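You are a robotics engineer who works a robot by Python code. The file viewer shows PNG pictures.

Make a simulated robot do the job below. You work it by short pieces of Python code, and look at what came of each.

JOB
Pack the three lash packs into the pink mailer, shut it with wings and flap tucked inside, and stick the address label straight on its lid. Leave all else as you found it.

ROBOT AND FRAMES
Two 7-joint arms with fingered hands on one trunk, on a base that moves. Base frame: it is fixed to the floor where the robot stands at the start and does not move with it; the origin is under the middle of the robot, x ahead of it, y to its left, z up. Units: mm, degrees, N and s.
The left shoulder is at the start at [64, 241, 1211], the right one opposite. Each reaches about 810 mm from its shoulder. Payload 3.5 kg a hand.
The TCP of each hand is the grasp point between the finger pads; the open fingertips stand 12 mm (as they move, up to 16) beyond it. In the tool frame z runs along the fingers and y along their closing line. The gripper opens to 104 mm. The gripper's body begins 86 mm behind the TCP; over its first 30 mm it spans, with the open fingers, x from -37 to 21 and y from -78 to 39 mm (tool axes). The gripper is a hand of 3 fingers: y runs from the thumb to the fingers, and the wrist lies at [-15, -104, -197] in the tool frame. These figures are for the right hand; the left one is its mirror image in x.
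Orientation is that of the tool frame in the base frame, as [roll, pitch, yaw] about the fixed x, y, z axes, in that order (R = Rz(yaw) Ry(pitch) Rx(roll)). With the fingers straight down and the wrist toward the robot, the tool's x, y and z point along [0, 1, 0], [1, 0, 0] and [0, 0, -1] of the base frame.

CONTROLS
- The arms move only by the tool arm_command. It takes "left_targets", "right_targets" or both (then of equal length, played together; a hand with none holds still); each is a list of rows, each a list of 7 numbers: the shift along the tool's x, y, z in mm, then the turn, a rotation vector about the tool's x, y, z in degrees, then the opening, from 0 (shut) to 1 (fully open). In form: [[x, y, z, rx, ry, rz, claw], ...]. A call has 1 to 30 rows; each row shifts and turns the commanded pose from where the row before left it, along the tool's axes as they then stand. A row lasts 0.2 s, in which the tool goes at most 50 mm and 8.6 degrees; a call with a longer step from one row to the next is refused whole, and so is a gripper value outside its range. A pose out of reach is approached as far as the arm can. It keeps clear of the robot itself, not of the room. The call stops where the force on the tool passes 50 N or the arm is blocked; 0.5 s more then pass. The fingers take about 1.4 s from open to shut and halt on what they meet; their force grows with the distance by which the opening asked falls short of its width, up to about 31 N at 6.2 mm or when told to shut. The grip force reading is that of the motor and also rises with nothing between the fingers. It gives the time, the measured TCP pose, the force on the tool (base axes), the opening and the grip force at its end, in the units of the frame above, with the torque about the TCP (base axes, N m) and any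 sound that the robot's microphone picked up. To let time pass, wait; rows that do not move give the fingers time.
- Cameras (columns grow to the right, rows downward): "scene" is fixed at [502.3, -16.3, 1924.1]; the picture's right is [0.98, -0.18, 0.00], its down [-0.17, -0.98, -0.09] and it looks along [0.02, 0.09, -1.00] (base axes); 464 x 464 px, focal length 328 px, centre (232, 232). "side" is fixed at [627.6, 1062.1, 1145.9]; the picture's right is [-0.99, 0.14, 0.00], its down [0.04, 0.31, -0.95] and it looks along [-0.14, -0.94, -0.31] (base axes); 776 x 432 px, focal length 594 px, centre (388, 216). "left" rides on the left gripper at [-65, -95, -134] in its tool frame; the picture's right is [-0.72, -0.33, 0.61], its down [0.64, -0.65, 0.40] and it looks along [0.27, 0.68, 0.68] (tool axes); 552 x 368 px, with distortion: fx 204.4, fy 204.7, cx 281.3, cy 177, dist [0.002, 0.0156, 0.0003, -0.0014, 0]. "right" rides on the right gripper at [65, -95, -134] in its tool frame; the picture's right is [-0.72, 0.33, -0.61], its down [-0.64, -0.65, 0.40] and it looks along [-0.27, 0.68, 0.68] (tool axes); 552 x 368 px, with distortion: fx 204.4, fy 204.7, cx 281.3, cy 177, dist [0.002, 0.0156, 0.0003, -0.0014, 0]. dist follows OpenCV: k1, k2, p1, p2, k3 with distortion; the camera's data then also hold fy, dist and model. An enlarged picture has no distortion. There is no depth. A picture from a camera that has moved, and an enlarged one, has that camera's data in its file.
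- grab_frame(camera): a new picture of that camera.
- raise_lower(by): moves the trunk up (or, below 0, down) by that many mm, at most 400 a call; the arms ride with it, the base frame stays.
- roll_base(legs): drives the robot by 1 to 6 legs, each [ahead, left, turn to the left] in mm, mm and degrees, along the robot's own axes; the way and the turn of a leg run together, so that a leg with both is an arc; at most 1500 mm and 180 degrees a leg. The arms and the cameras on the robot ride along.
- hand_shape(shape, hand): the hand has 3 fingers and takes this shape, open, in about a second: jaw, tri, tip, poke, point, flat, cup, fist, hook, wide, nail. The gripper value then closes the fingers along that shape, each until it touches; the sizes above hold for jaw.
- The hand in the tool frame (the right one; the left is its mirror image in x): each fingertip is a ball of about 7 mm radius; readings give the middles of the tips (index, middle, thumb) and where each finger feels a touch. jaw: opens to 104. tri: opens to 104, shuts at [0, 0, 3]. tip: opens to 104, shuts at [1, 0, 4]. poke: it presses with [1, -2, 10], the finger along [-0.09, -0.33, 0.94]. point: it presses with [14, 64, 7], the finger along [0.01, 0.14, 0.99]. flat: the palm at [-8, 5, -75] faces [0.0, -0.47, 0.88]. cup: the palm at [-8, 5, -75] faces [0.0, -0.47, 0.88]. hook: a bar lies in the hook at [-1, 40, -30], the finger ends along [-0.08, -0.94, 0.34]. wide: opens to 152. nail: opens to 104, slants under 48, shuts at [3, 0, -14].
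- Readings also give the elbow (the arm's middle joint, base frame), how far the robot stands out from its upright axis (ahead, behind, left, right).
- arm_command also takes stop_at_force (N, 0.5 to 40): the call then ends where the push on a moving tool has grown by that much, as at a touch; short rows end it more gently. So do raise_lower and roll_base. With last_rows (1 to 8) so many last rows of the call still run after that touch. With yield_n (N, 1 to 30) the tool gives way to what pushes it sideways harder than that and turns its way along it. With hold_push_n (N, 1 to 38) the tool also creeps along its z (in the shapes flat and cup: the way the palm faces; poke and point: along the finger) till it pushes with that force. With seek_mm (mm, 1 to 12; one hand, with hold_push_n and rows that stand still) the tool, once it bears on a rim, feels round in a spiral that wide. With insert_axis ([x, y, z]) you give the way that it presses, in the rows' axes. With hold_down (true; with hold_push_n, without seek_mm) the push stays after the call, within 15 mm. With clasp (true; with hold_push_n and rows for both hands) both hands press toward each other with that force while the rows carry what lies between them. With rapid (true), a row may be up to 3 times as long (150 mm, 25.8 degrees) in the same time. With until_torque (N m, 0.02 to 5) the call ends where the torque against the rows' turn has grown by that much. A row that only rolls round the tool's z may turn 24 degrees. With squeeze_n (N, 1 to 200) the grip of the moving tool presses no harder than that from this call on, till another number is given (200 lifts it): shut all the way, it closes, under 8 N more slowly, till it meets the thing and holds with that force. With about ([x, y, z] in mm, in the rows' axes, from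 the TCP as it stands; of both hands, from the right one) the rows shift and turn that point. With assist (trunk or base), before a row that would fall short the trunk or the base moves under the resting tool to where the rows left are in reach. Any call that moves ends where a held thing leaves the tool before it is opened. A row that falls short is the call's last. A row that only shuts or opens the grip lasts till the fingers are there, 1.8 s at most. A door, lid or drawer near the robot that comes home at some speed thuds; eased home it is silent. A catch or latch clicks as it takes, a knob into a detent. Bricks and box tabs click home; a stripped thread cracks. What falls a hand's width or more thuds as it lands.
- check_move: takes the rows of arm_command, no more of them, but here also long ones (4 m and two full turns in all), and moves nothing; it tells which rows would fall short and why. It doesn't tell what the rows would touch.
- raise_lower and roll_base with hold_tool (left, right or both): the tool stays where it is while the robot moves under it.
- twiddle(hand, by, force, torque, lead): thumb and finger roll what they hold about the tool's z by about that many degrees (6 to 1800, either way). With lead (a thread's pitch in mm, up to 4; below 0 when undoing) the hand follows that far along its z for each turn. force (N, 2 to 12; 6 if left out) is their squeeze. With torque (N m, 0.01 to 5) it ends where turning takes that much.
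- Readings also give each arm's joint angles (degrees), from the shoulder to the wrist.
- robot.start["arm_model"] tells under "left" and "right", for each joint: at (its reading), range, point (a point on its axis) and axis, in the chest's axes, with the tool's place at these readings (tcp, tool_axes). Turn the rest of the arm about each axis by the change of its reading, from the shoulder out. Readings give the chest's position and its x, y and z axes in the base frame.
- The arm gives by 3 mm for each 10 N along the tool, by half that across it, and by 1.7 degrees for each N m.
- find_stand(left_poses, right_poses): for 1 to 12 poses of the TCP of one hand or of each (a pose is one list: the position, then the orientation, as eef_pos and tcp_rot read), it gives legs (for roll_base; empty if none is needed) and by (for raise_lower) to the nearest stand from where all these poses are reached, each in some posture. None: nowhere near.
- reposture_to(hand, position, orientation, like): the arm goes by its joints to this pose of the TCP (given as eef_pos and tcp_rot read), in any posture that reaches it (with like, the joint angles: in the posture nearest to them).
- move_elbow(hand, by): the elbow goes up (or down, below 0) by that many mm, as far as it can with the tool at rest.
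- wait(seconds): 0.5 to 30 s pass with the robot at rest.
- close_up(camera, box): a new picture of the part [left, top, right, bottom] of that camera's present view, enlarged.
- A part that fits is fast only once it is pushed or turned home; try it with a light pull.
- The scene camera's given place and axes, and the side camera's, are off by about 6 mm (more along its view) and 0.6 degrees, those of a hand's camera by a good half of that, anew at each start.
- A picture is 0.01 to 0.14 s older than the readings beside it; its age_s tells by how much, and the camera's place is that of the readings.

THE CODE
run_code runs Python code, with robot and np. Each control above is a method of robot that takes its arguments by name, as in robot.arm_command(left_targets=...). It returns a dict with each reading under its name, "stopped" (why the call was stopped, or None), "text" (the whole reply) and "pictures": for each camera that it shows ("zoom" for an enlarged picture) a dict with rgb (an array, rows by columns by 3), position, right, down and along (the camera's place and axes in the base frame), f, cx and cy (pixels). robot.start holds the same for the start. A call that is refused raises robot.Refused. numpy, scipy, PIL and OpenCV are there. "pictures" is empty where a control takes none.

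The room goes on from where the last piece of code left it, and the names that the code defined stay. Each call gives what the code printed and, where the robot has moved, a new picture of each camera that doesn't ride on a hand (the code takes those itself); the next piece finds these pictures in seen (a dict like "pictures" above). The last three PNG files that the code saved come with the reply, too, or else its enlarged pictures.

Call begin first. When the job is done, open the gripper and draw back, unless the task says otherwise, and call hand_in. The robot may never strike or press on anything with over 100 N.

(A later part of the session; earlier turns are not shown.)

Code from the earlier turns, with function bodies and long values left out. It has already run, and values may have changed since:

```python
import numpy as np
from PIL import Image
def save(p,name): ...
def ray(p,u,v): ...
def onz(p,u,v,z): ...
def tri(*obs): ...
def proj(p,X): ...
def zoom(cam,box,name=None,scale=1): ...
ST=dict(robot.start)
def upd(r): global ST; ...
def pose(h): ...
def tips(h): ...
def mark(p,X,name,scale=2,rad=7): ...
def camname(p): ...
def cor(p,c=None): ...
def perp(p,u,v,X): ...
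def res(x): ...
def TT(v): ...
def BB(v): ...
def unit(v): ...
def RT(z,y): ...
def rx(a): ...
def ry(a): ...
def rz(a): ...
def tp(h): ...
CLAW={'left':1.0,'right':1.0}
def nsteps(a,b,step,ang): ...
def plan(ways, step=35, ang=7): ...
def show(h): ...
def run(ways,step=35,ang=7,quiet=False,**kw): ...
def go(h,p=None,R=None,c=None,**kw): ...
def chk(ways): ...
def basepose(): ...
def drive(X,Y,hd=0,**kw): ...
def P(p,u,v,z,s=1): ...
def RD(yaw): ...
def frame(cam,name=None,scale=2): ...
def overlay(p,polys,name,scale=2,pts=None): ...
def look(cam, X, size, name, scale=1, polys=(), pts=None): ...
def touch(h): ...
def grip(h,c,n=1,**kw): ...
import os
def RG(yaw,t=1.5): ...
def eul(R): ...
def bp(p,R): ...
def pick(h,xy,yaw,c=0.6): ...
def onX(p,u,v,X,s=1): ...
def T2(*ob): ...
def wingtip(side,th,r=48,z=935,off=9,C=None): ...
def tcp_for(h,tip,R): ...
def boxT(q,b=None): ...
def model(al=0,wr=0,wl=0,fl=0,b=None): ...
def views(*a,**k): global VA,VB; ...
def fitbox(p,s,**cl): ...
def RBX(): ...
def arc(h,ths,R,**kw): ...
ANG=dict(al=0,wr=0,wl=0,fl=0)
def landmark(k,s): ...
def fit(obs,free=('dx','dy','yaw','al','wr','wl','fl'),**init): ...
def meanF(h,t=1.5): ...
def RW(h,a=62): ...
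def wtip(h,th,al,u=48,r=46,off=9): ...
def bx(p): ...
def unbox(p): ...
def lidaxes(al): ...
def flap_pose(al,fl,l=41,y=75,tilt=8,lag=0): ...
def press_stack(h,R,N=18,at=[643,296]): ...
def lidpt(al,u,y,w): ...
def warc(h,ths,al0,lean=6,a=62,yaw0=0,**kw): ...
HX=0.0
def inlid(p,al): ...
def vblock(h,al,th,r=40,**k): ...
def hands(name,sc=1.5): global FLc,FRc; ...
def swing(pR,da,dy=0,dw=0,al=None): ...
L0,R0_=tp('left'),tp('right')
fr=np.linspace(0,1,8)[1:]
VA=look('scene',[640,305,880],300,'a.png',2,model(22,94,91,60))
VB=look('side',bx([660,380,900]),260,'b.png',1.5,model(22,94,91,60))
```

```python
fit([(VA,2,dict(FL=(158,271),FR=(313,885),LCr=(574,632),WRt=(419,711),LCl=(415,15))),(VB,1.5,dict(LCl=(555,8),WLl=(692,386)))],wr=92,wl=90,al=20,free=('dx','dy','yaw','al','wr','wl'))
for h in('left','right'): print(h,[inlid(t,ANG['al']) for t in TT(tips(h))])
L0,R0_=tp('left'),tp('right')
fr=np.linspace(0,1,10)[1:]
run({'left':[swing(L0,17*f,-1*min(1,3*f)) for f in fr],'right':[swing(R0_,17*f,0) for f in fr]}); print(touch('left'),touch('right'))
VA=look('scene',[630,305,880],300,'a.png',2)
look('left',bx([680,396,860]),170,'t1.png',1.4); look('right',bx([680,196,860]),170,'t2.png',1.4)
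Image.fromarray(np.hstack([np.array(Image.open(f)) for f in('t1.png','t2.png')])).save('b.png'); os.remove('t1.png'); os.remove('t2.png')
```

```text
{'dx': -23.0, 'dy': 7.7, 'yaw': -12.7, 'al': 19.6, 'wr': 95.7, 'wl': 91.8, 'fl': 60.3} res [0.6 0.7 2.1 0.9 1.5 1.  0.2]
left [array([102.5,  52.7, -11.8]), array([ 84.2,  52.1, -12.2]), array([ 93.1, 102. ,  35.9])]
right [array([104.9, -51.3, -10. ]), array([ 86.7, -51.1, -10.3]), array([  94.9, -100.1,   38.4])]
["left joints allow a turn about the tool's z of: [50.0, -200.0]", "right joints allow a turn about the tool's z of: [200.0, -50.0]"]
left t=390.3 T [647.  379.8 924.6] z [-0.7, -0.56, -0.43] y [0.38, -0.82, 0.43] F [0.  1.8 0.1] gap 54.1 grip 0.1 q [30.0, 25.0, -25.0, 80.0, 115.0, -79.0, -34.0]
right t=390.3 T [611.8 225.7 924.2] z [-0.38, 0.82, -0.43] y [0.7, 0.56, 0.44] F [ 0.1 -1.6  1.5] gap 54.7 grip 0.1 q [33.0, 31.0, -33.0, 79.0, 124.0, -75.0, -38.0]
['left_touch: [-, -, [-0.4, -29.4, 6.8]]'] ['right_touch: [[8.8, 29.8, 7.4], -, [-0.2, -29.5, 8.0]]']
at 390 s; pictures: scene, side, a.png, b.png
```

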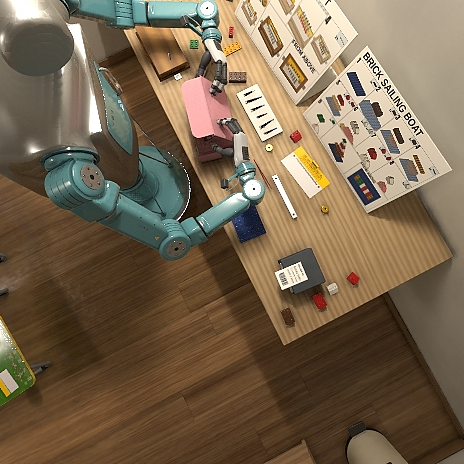

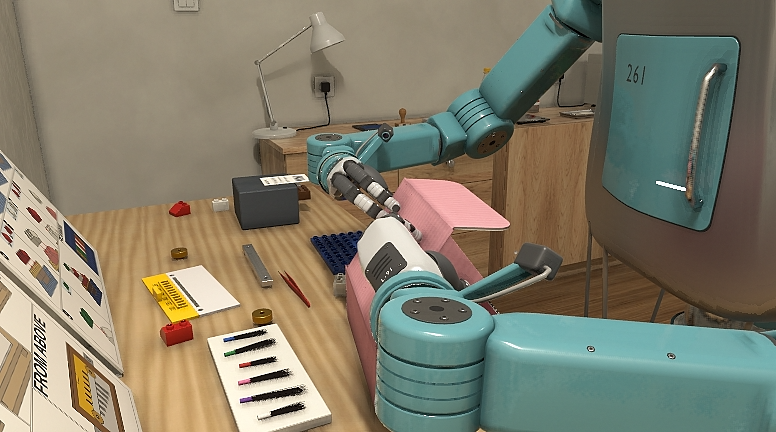

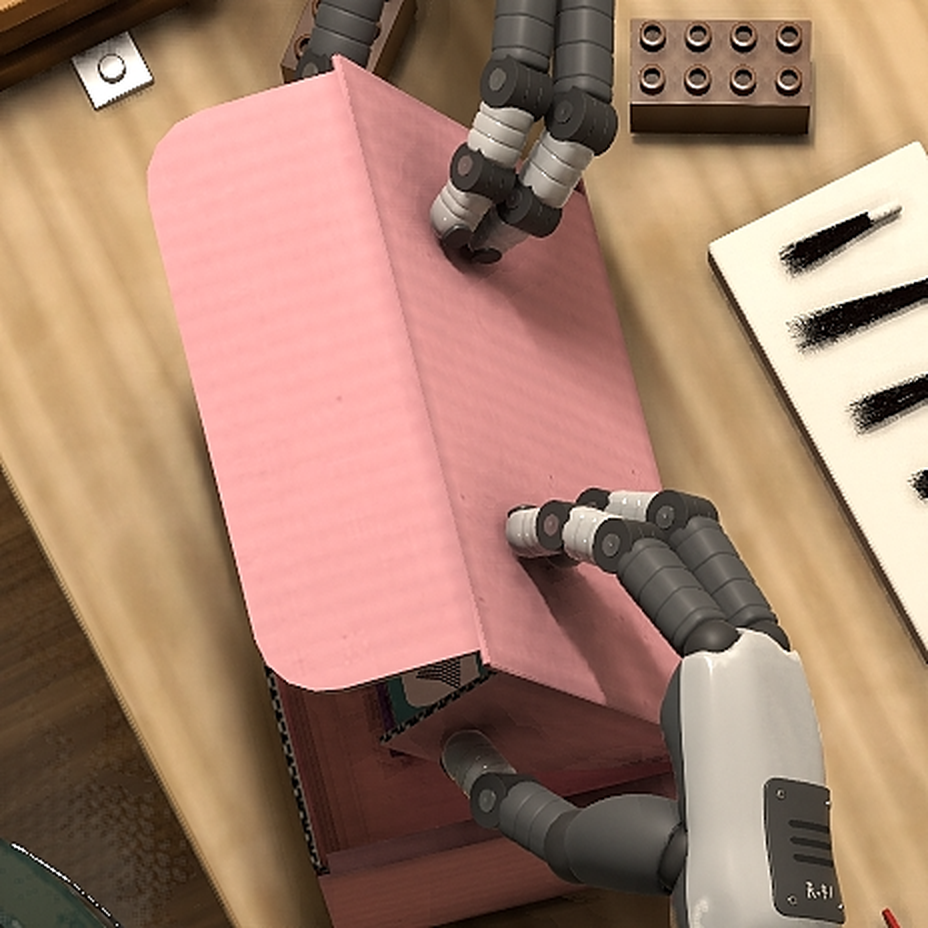

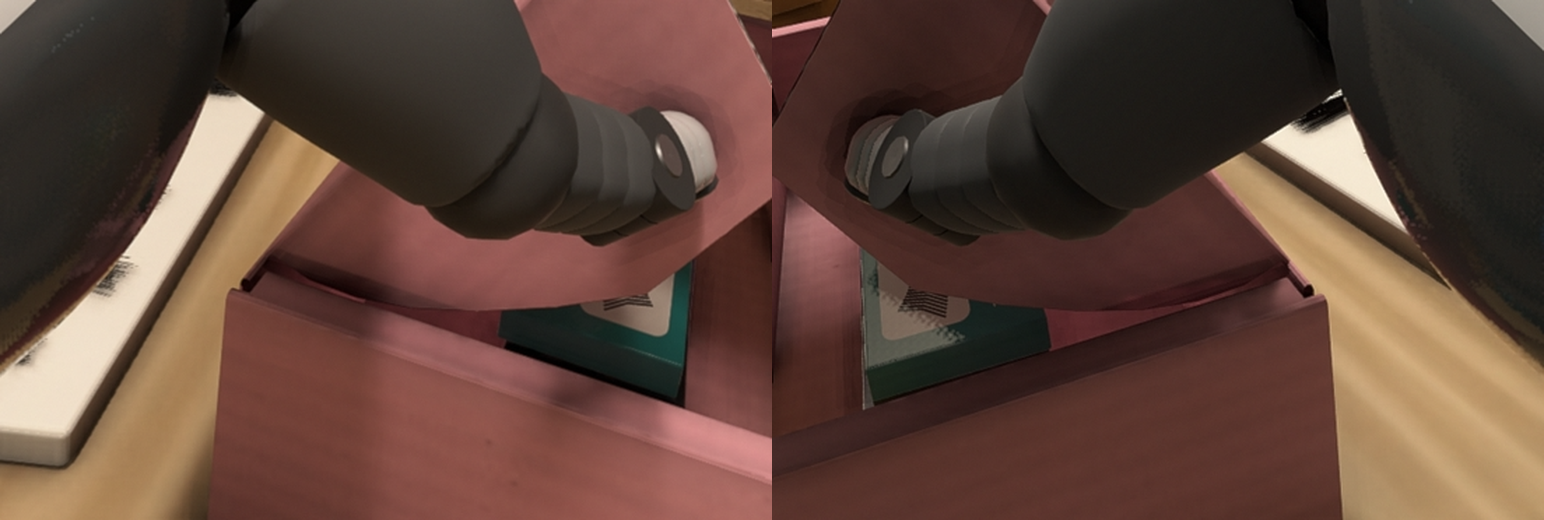

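```python
fit([(VA,2,dict(FR=(321,874),LCr=(485,662),WRt=(383,738),LCl=(337,57)))],al=35,free=('dx','dy','al','wr'))
for h in('left','right'): print(h,[inlid(t,ANG['al']) for t in TT(tips(h))])
def wingviews(name,z=860,x=670):
    look('left',bx([x,396,z]),230,'t1.png',1.4,model(**ANG)[:1]); look('right',bx([x,196,z]),230,'t2.png',1.4,model(**ANG)[:1])
    Image.fromarray(np.hstack([np.array(Image.open(f)) for f in('t1.png','t2.png')])).save(name); os.remove('t1.png'); os.remove('t2.png')
wingviews('c.png',830)
L0,R0_=tp('left'),tp('right')
fr=np.linspace(0,1,8)[1:]
run({'left':[swing(L0,12*f) for f in fr],'right':[swing(R0_,12*f) for f in fr]}); print(touch('left'),touch('right'))
VA=look('scene',[630,305,880],300,'a.png',2)
wingviews('b.png',830)
```

```text
{'dx': -26.8, 'dy': 9.3, 'yaw': -12.7, 'al': 33.0, 'wr': 97.0, 'wl': 91.8, 'fl': 60.3} res [0.8 1.7 0.8 1.1]
left [array([103.7,  51.5,  -8. ]), array([85.5, 50.8, -9.6]), array([ 91.1, 100.7,  39. ])]
right [array([103.8, -53.3,  -7.6]), array([ 87. , -53.2,  -9.7]), array([  90.8, -102.1,   40. ])]
["left joints allow a turn about the tool's z of: [110.0, -240.0]", "right joints allow a turn about the tool's z of: [240.0, -100.0]"]
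left t=392.3 T [634.1 382.8 909.8] z [-0.61, -0.58, -0.54] y [0.29, -0.79, 0.54] F [-0.4  2.5  0.5] gap 53.8 grip 0.0 q [26.0, 25.0, -23.0, 85.0, 113.0, -77.0, -44.0]
right t=392.3 T [597.8 229.5 908.2] z [-0.28, 0.79, -0.54] y [0.6, 0.58, 0.55] F [ 0.8 -1.7  1.6] gap 53.8 grip 0.0 q [29.0, 32.0, -31.0, 85.0, 122.0, -72.0, -49.0]
['left_touch: [[-8.5, 30.4, 8.7], -, [-0.2, -30.1, 7.2]]'] ['right_touch: [[8.8, 31.0, 8.0], -, [-0.1, -30.3, 7.3]]']
at 392 s; pictures: scene, side, c.png, a.png, b.png
```

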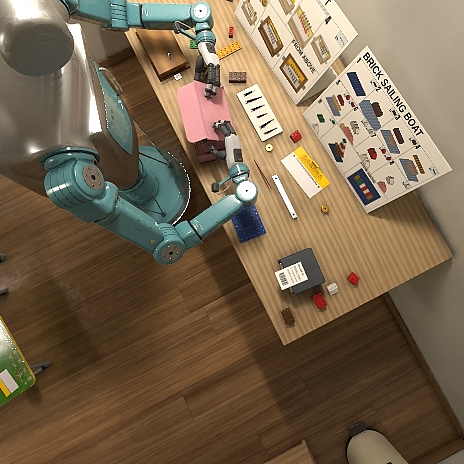

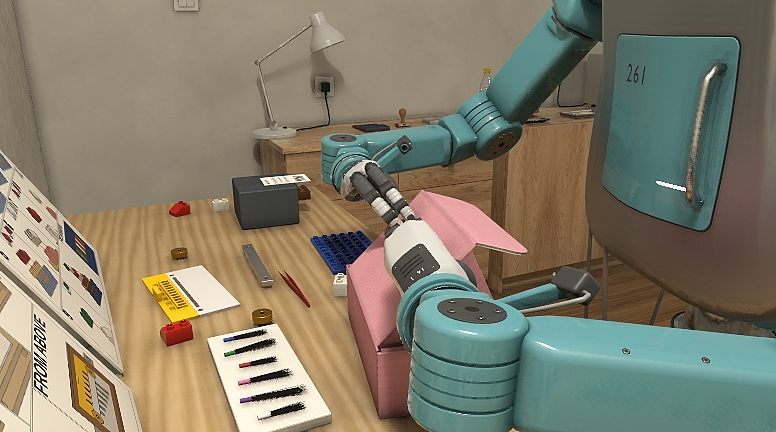

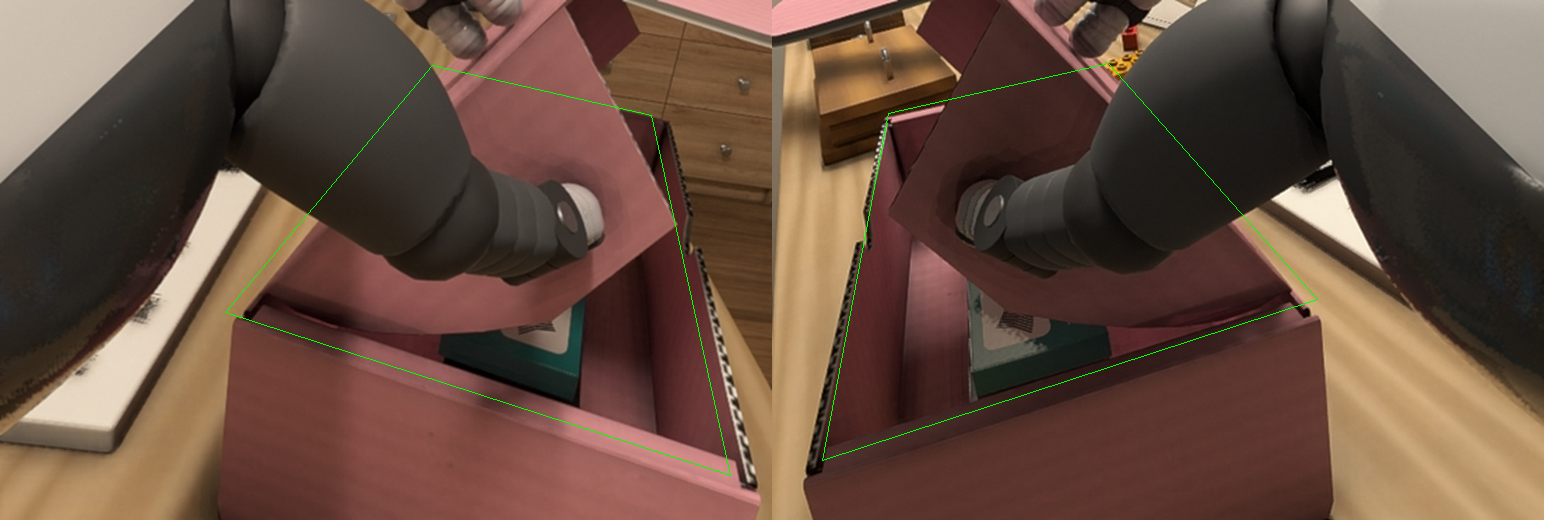

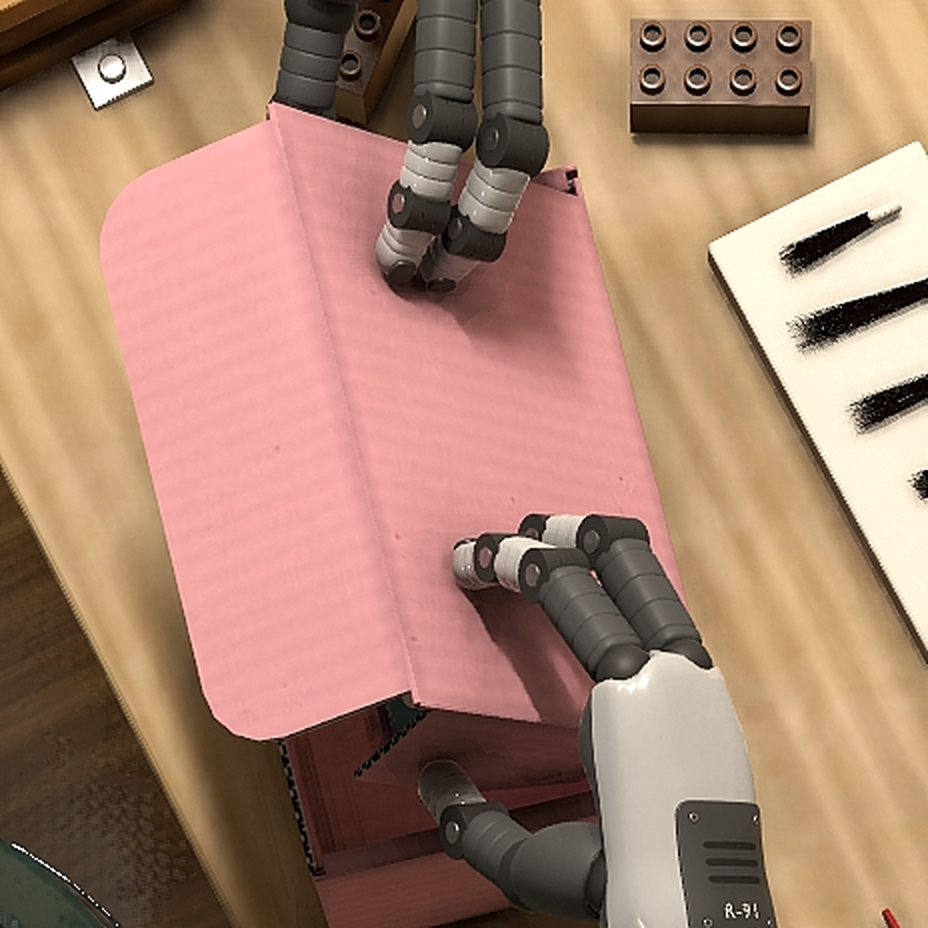

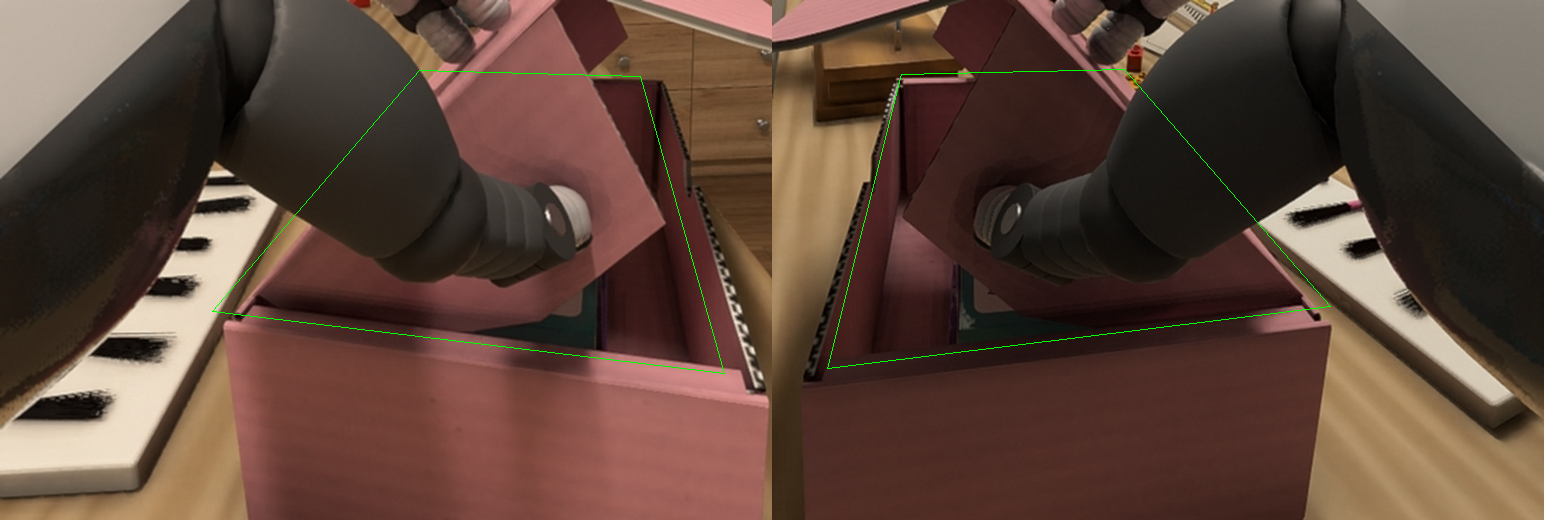

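```python
fit([(VA,2,dict(FR=(316,880),BL=(578,168),LCr=(415,704),WRt=(356,774),LCl=(273,105)))],al=44,free=('dx','dy','yaw','al','wr'))
L0,R0_=tp('left'),tp('right')
da=56-ANG['al']; fr=np.linspace(0,1,8)[1:]
run({'left':[swing(L0,da*f) for f in fr],'right':[swing(R0_,da*f) for f in fr]}); print(touch('left'),touch('right'))
VA=look('scene',[620,305,880],300,'a.png',2)
wingviews('b.png',840)
```

```text
{'dx': -27.8, 'dy': 8.4, 'yaw': -13.5, 'al': 44.7, 'wr': 97.1, 'wl': 91.8, 'fl': 60.3} res [0.8 0.5 1.  0.4 1.7]
["left joints allow a turn about the tool's z of: [120.0, -210.0]", "right joints allow a turn about the tool's z of: [210.0, -120.0]"]
left t=394.2 T [623.5 384.1 893.6] z [-0.49, -0.61, -0.62] y [0.17, -0.77, 0.62] F [-0.3  1.   1.2] gap 53.5 grip 0.0 q [22.0, 25.0, -21.0, 89.0, 110.0, -76.0, -55.0]
right t=394.2 T [587.5 232.3 894.2] z [-0.17, 0.77, -0.62] y [0.48, 0.61, 0.63] F [-0.6 -1.5  0.6] gap 53.8 grip 0.2 q [24.0, 33.0, -29.0, 88.0, 120.0, -71.0, -60.0]
['left_touch: [[-9.4, 30.5, 8.3], -, [-0.4, -29.1, 6.6]]'] ['right_touch: [[8.5, 30.6, 8.1], -, [-0.1, -29.7, 7.5]]']
at 394 s; pictures: scene, side, a.png, b.png
```

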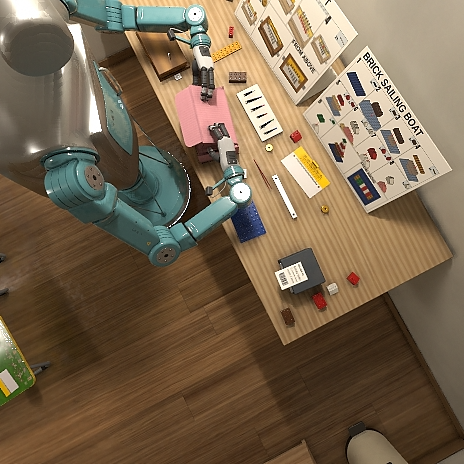

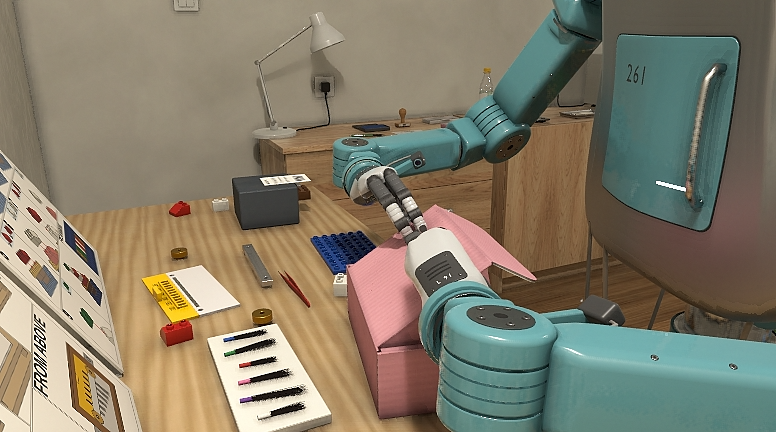

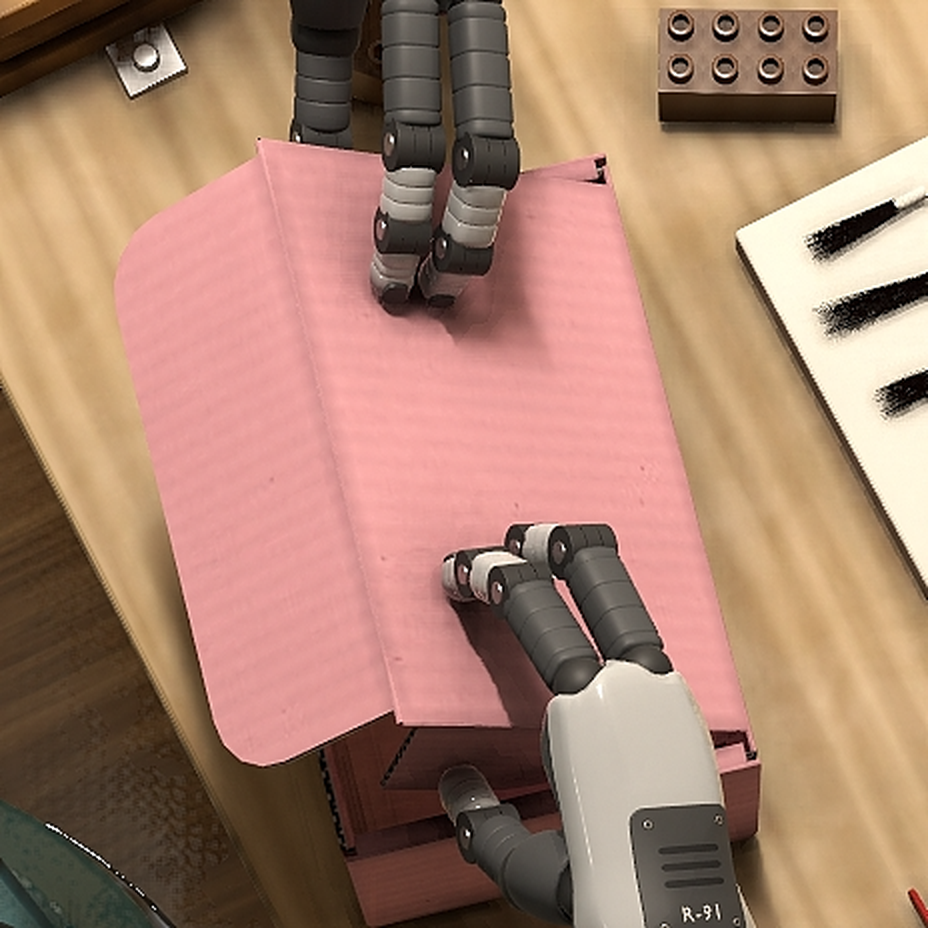

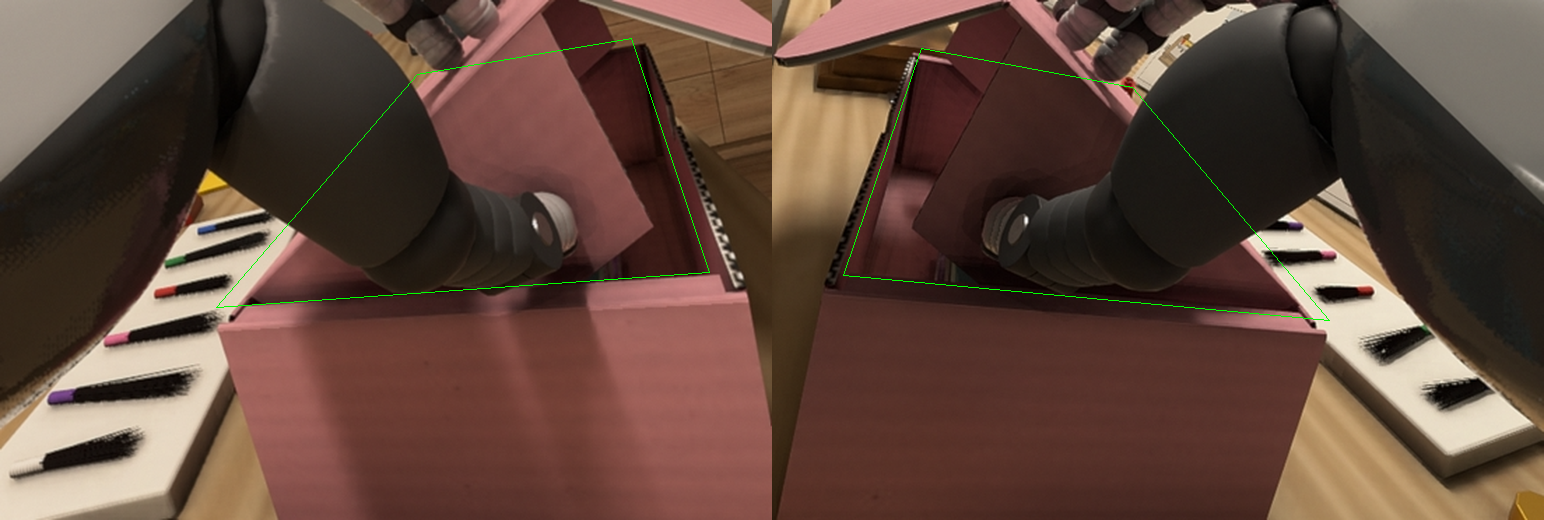

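```python
fit([(VA,2,dict(FR=(345,856),BL=(605,155),BR=(760,763),LCr=(397,722),WRt=(384,783),LCl=(260,140)))],al=56,free=('dx','dy','yaw','al','wr'))
L0,R0_=tp('left'),tp('right'); LV,RV=L0,R0_
run({'left':[swing(L0,0,d) for d in(3,6,9,12)],'right':[swing(R0_,0,-d) for d in(3,6,9,12)]}); print(touch('left'),touch('right'))
run({'left':[swing(L0,-a,12) for a in(2,4,6,8,10,12)],'right':[swing(R0_,-a,-12) for a in(2,4,6,8,10,12)]}); 
upd(robot.wait(seconds=2)); print(touch('left'),touch('right'))
VA=look('scene',[620,305,880],300,'a.png',2,model(**ANG))
wingviews('b.png',840)
```

```text
{'dx': -27.7, 'dy': 9.1, 'yaw': -13.5, 'al': 56.1, 'wr': 96.8, 'wl': 91.8, 'fl': 60.3} res [0.8 0.2 1.5 1.1 0.6 1.8]
["left joints allow a turn about the tool's z of: [120.0, -210.0]", "right joints allow a turn about the tool's z of: [210.0, -120.0]"]
left t=395.5 T [626.4 395.9 893.1] z [-0.49, -0.61, -0.62] y [0.17, -0.77, 0.62] F [-0.1 -1.2  1. ] gap 53.2 grip 0.1 q [21.0, 26.0, -20.0, 89.0, 111.0, -77.0, -56.0]
right t=395.5 T [586.5 220.6 892.6] z [-0.17, 0.77, -0.62] y [0.48, 0.61, 0.63] F [0.8 0.7 1. ] gap 53.9 grip 0.0 q [24.0, 34.0, -28.0, 88.0, 121.0, -72.0, -60.0]
['left_touch: [[-9.1, 29.5, 9.0], -, -]'] ['right_touch: [[10.4, 30.3, 7.7], -, -]']
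["left joints allow a turn about the tool's z of: [70.0, -240.0]", "right joints allow a turn about the tool's z of: [240.0, -70.0]"]
left t=397.0 T [637.1 393.5 910.5] z [-0.61, -0.58, -0.53] y [0.29, -0.79, 0.53] F [ 0.3  0.  -0.3] gap 53.3 grip 0.1 q [26.0, 26.0, -22.0, 85.0, 114.0, -79.0, -44.0]
right t=397.0 T [594.3 218.9 912.5] z [-0.29, 0.8, -0.53] y [0.61, 0.58, 0.54] F [-0.  -0.1 -0.9] gap 53.5 grip 0.0 q [28.0, 33.0, -30.0, 84.0, 123.0, -74.0, -49.0]
[] []
at 399 s; pictures: scene, side, a.png, b.png
```

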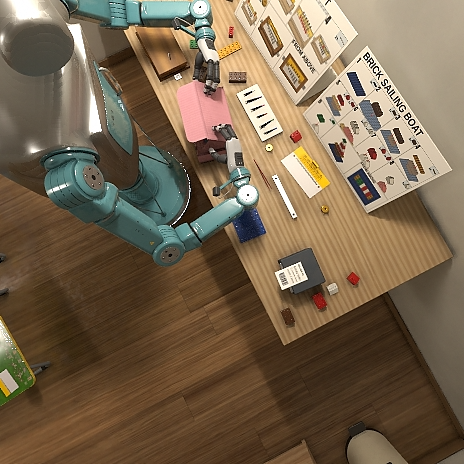

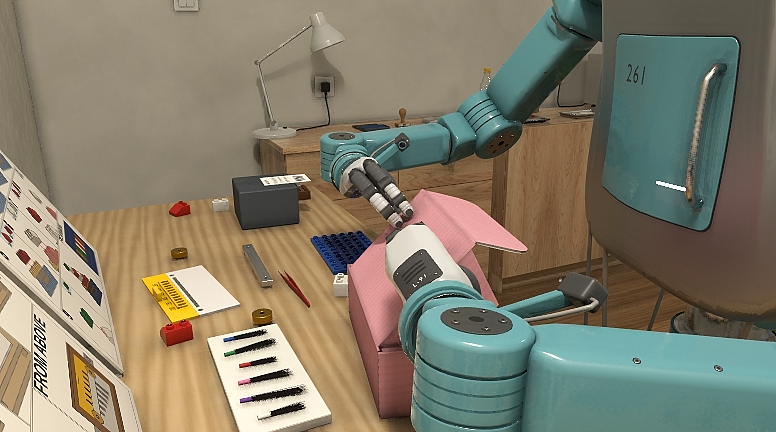

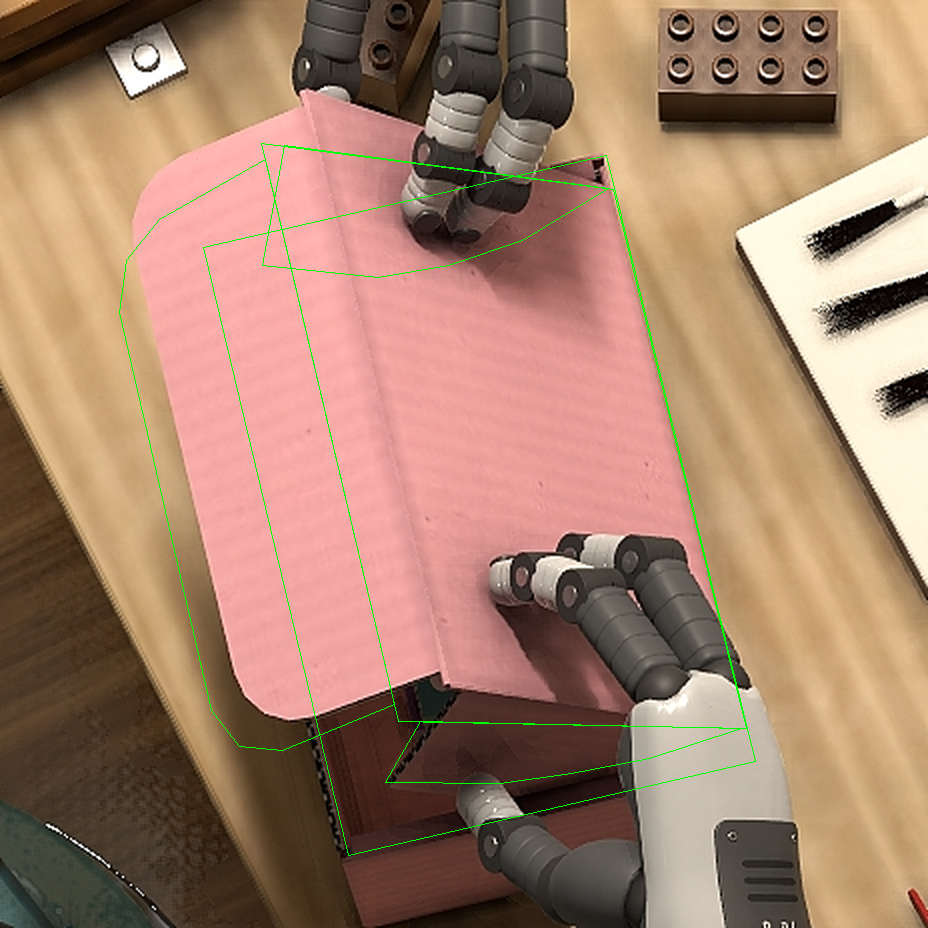

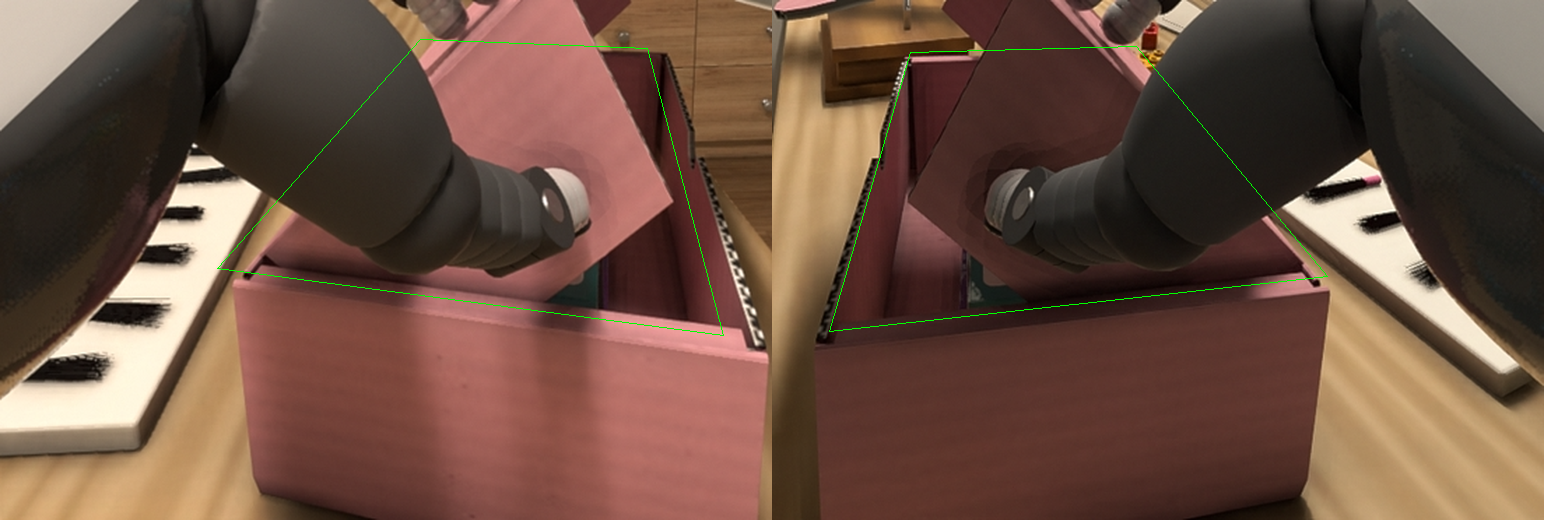

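```python
fit([(VA,2,dict(FR=(345,856),BL=(605,155),LCr=(444,685),WRt=(389,778),LCl=(304,92)))],al=45,free=('dx','dy','yaw','al','wr'))
run({'left':[swing(LV,-a,12) for a in(13,14,15,16,17)],'right':[swing(RV,-a,-12) for a in(13,14,15,16,17)]}); 
upd(robot.wait(seconds=4)); print(touch('left'),touch('right'))
VA=look('scene',[620,305,880],300,'a.png',2,model(**ANG))
```

```text
{'dx': -28.1, 'dy': 9.4, 'yaw': -13.6, 'al': 44.7, 'wr': 89.6, 'wl': 91.8, 'fl': 60.3} res [0.2 0.2 1.3 0.2 1.5]
["left joints allow a turn about the tool's z of: [60.0, -220.0]", "right joints allow a turn about the tool's z of: [220.0, -60.0]"]
left t=400.5 T [641.1 391.2 915.4] z [-0.66, -0.57, -0.49] y [0.33, -0.81, 0.49] F [-0.4  0.   0.2] gap 53.3 grip 0.0 q [28.0, 26.0, -23.0, 82.0, 114.0, -80.0, -40.0]
right t=400.5 T [600.3 216.6 917.3] z [-0.33, 0.81, -0.49] y [0.65, 0.57, 0.5] F [-0.1  0.   0.9] gap 53.5 grip 0.1 q [30.0, 33.0, -30.0, 82.0, 124.0, -75.0, -44.0]
[] []
at 404 s; pictures: scene, side, a.png
```

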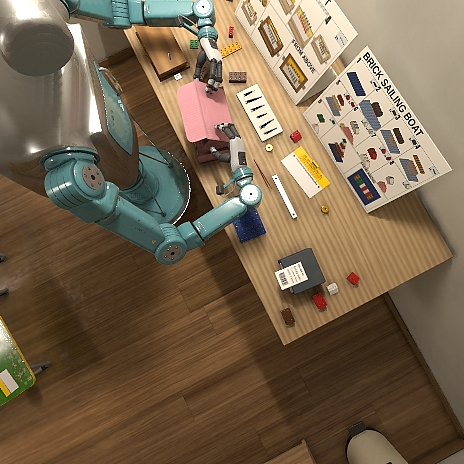

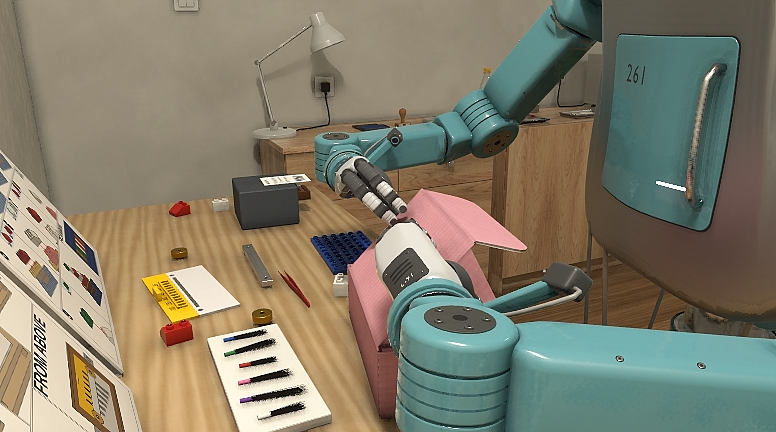

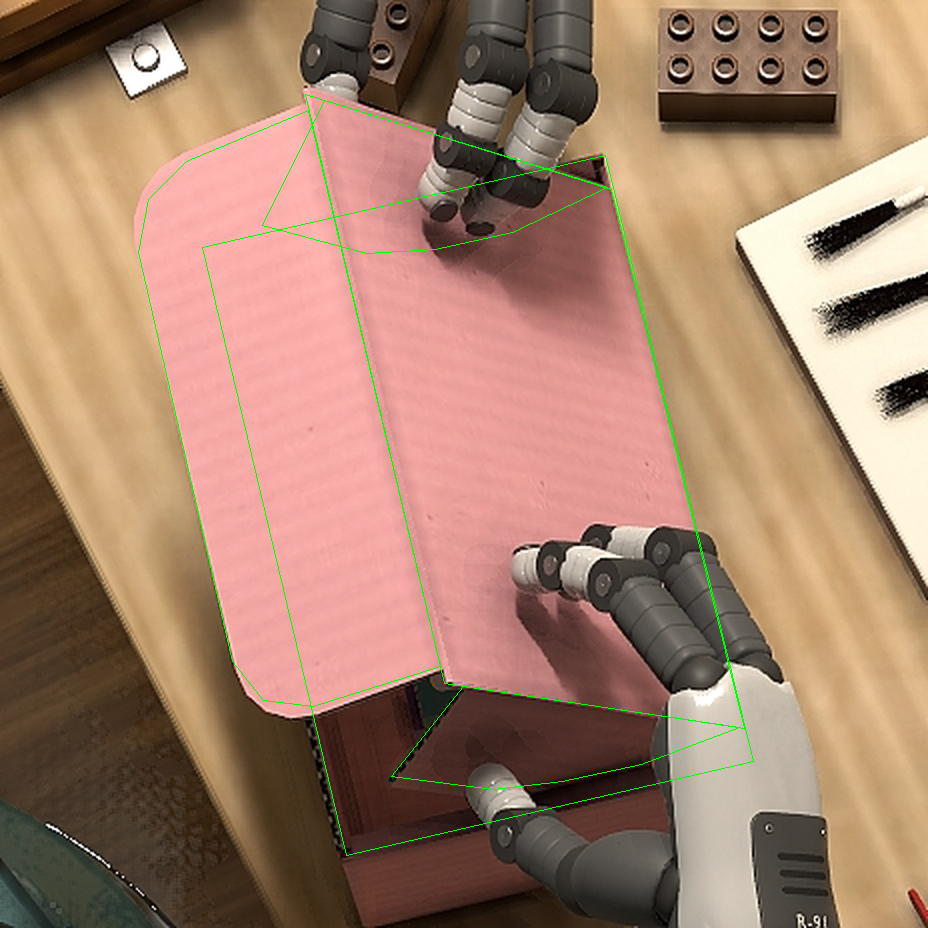

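```python
pl,Rl=tp('left'); pr,Rr=tp('right')
run({'left':[(pl+RBX()@[15,70,40],)],'right':[(pr+RBX()@[15,-70,40],)]},step=20)
r=upd(robot.roll_base(legs=[[-25,0,0]]))
for h in('left','right'):
    upd(robot.hand_shape(shape='poke',hand=h)); CLAW[h]=1
RLid=RBX()@ry(20)@RW('right',20); RFl=RBX()@ry(-33)@RW('left',30)
def lidpush(al,u=32,y=-10,off=9.5): return tcp_for('right',boxT(lidpt(al,u,y,-off)),RLid),RLid
def flappush(al,fl,l=38,y=10,off=10.5):
    d,n=lidaxes(al+fl); return tcp_for('left',boxT(lidpt(al,134,y,0)+l*d+off*n),RFl),RFl
w={'left':[(flappush(44,60)[0]+RBX()@[0,120,60],RFl),(flappush(44,60)[0]+[0,0,25],RFl)],'right':[(lidpush(44)[0]+RBX()@[10,-110,70],RLid),(lidpush(44,off=30)[0],RLid)]}
r=chk({'left':w['left']+[flappush(52,62),flappush(52,108),flappush(68,108)],'right':w['right']+[lidpush(52),lidpush(68),lidpush(90)]})
if 'every row' in r['text']:
    run(w,step=25); print(ST['left_fingertips'],ST['right_fingertips'])
    VA=look('scene',[620,305,880],300,'a.png',2,model(**ANG))
    VB=look('side',bx([630,330,880]),330,'b.png',1.6,model(**ANG),np.vstack([TT(tips('left'))[0],TT(tips('right'))[0]]))
```

```text
["left joints allow a turn about the tool's z of: [50.0, -210.0]", "right joints allow a turn about the tool's z of: [210.0, -50.0]"]
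left t=405.9 T [671.9 457.  956.3] z [-0.66, -0.57, -0.49] y [0.33, -0.81, 0.49] F [ 0.5  0.4 -0.3] gap 53.3 grip 0.1 q [31.0, 33.0, -19.0, 80.0, 121.0, -87.0, -38.0]
right t=405.9 T [597.5 145.7 956.7] z [-0.33, 0.81, -0.49] y [0.65, 0.57, 0.5] F [-0.2 -0.   0. ] gap 53.5 grip 0.0 q [33.0, 40.0, -26.0, 79.0, 130.0, -83.0, -43.0]
every row is in reach
left fingertips at the last pose, as now bent (base frame): [[439.0, 476.0, 865.0], [424.0, 504.0, 906.0], [414.0, 500.0, 894.0]]
right fingertips at the last pose, as now bent (base frame): [[548.0, 474.0, 865.0], [571.0, 443.0, 899.0], [529.0, 485.0, 917.0]]
["left joints allow a turn about the tool's z of: [170.0, -50.0]", "right joints allow a turn about the tool's z of: [190.0, -30.0]"]
left t=415.2 T [560.  333.9 978. ] z [0.34, -0.6, -0.73] y [-0.47, -0.78, 0.42] F [ 0.8 -0.5  0.3] gap 0.2 grip 0.1 q [16.0, 26.0, -26.0, 134.0, 67.0, -62.0, -63.0]
right t=415.2 T [686.4 275.1 899.7] z [-0.23, 0.41, -0.88] y [0.33, 0.89, 0.32] F [0. 0. 0.] gap 0.2 grip 0.0 q [56.0, 15.0, -44.0, 62.0, 98.0, -79.0, -54.0]
[[-2.1, 0.4, 3.7], [9.2, -4.4, -46.7], [-6.5, -3.3, -40.9]] [[-0.2, 11.9, 5.9], [-9.6, -4.2, -46.2], [36.8, 39.9, -30.2]]
at 415 s; pictures: scene, side, a.png, b.png
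```

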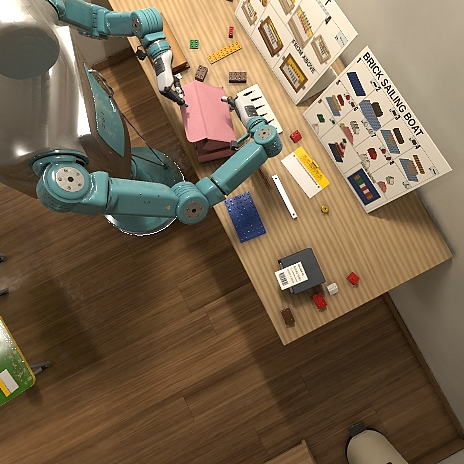

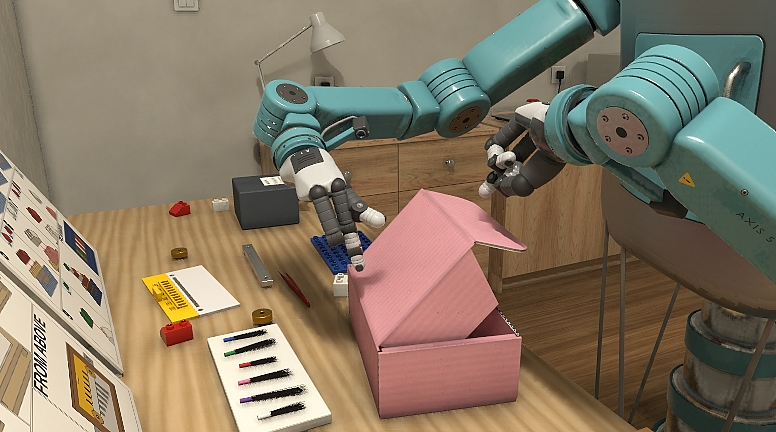

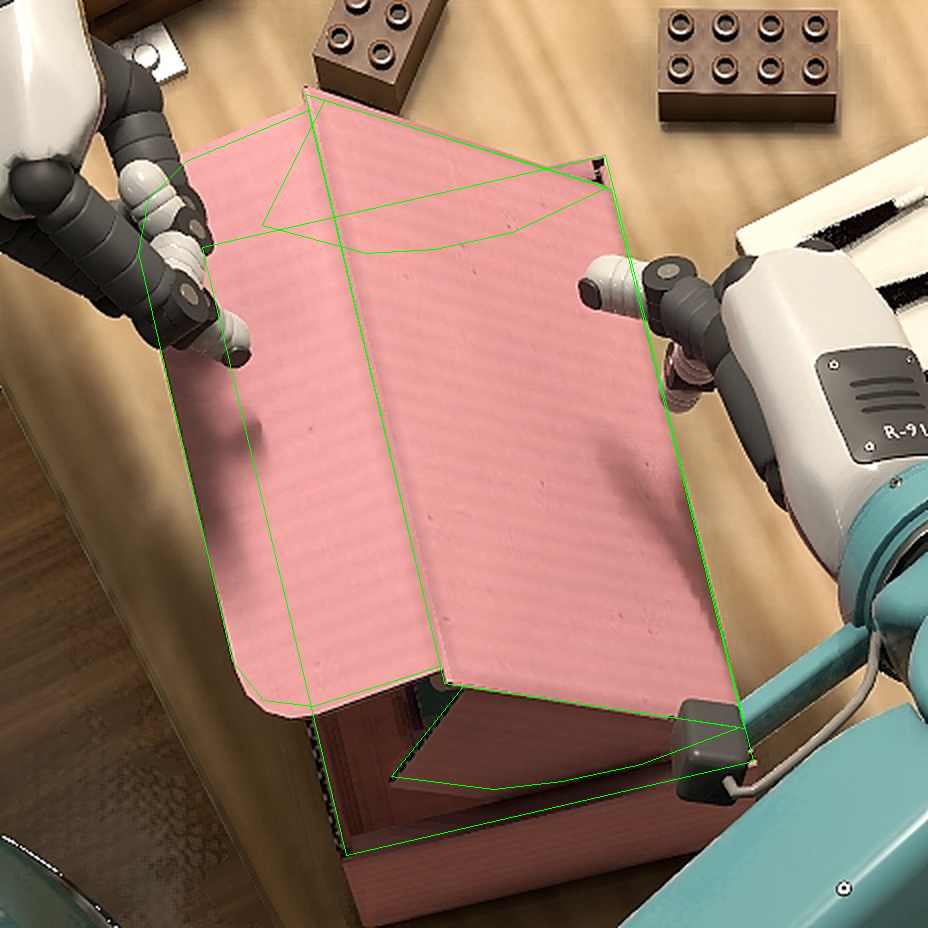

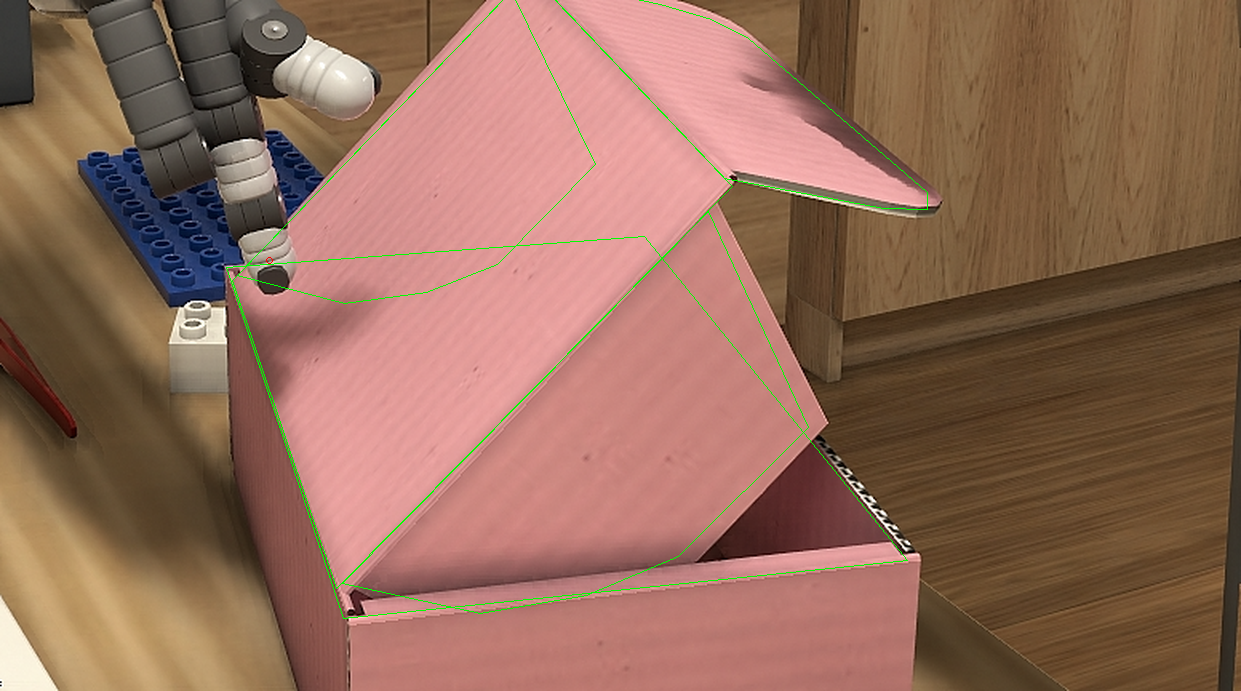

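```python
go('right',lidpush(44)[0]+RBX()@[20,-70,80],step=25)
def setshape(h,sh,want=None):
    for i in range(4):
        upd(robot.hand_shape(shape=sh,hand=h)); CLAW[h]=1; upd(robot.wait(seconds=0.6))
        ft=np.array(ST[h+'_fingertips']); print(h,sh,ft.tolist())
        if want is None or np.abs(np.abs(ft)-np.abs(np.array(want))).max()<4: return True
        upd(robot.hand_shape(shape=['jaw','wide','flat','tip'][i],hand=h)); upd(robot.wait(seconds=0.6))
    return False
POKE=[[1.7,0.7,3.3],[-8.7,-4,-47],[6.3,-3,-41]]
setshape('right','jaw'); ok=setshape('right','poke',POKE); print(ok)
```

```text
["right joints allow a turn about the tool's z of: [200.0, -40.0]"]
right t=416.5 T [675.9 208.9 965.3] z [-0.23, 0.41, -0.88] y [0.33, 0.89, 0.32] F [-0.3 -1.  -0.2] gap 0.2 grip 0.1 q [60.0, 25.0, -41.0, 69.0, 104.0, -86.0, -50.0]
right jaw [[-2.1, 58.0, 2.2], [-12.9, 59.2, 4.2], [15.6, 45.2, -39.3]]
right poke [[2.6, 0.0, 3.0], [-8.7, -3.9, -47.5], [6.5, -2.3, -41.3]]
True
at 421 s; pictures: scene, side
```

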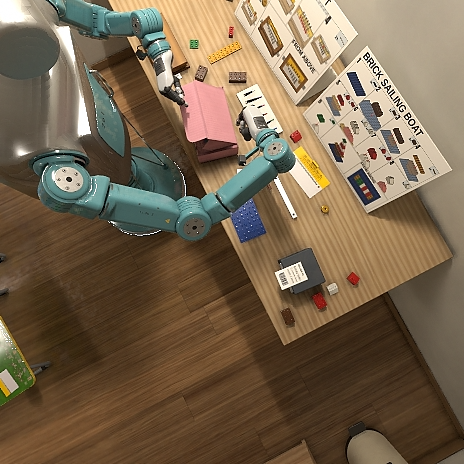

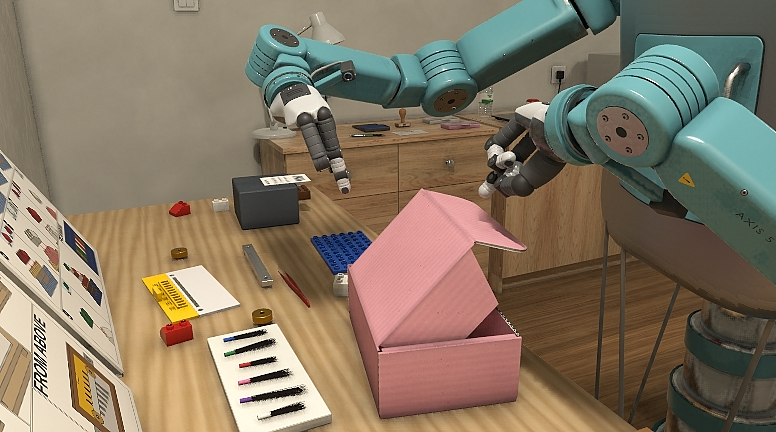

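```python
run({'right':[(lidpush(44,off=35)[0],RLid),(lidpush(44,off=14)[0],RLid)]},step=20)
r=run({'right':[lidpush(44,off=o) for o in(13,12,11,10,9,8,7,6)]},stop_at_force=2); print(touch('right'),inlid(TT(tips('right'))[0],44.2))
run({'right':[lidpush(a) for a in(46,48,50,52,54)]}); print(touch('right'),meanF('right',1),inlid(TT(tips('right'))[0],52))
VA=look('scene',[620,305,880],300,'a.png',2,model(52,90,90,60))
VB=look('side',bx([630,330,880]),330,'b.png',1.6,model(52,90,90,60),np.vstack([TT(tips('left'))[0],TT(tips('right'))[0]]))
```

```text
["right joints allow a turn about the tool's z of: [190.0, -30.0]"]
right t=422.6 T [676.3 280.3 889.9] z [-0.23, 0.41, -0.88] y [0.34, 0.89, 0.32] F [-0.2 -0.1 -0.4] gap 0.0 grip 0.0 q [54.0, 16.0, -45.0, 65.0, 98.0, -77.0, -54.0]
STOPPED: stopped in row 8 (right hand): the force on the tool changed by as much as was asked; the commanded pose now lies on the row's line, as far along as the tool got
["right joints allow a turn about the tool's z of: [190.0, -30.0]", "stopped in row 8 (right hand): the force on the tool changed by as much as was asked; the commanded pose now lies on the row's line, as far along as the tool got"]
right t=424.7 T [670.7 281.5 883.2] z [-0.23, 0.41, -0.88] y [0.34, 0.89, 0.32] F [0.1 0.7 0.1] gap 0.0 grip 0.1 q [53.0, 17.0, -45.0, 66.0, 98.0, -77.0, -54.0]
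['right_touch: [[4.7, 4.1, 11.3], -, -]'] [33.  -9.5 -7.2]
["right joints allow a turn about the tool's z of: [200.0, -30.0]"]
right t=426.2 T [669.7 281.7 883.2] z [-0.24, 0.41, -0.88] y [0.33, 0.89, 0.32] F [ 2.  -0.1  3.2] gap 0.0 grip 0.0 q [53.0, 16.0, -45.0, 65.0, 98.0, -78.0, -54.0]
['right_touch: [[5.2, 3.5, 10.7], -, -]'] [ 1.5 -0.5  2. ] [ 33.1  -9.2 -10.3]
at 427 s; pictures: scene, side, a.png, b.png
```

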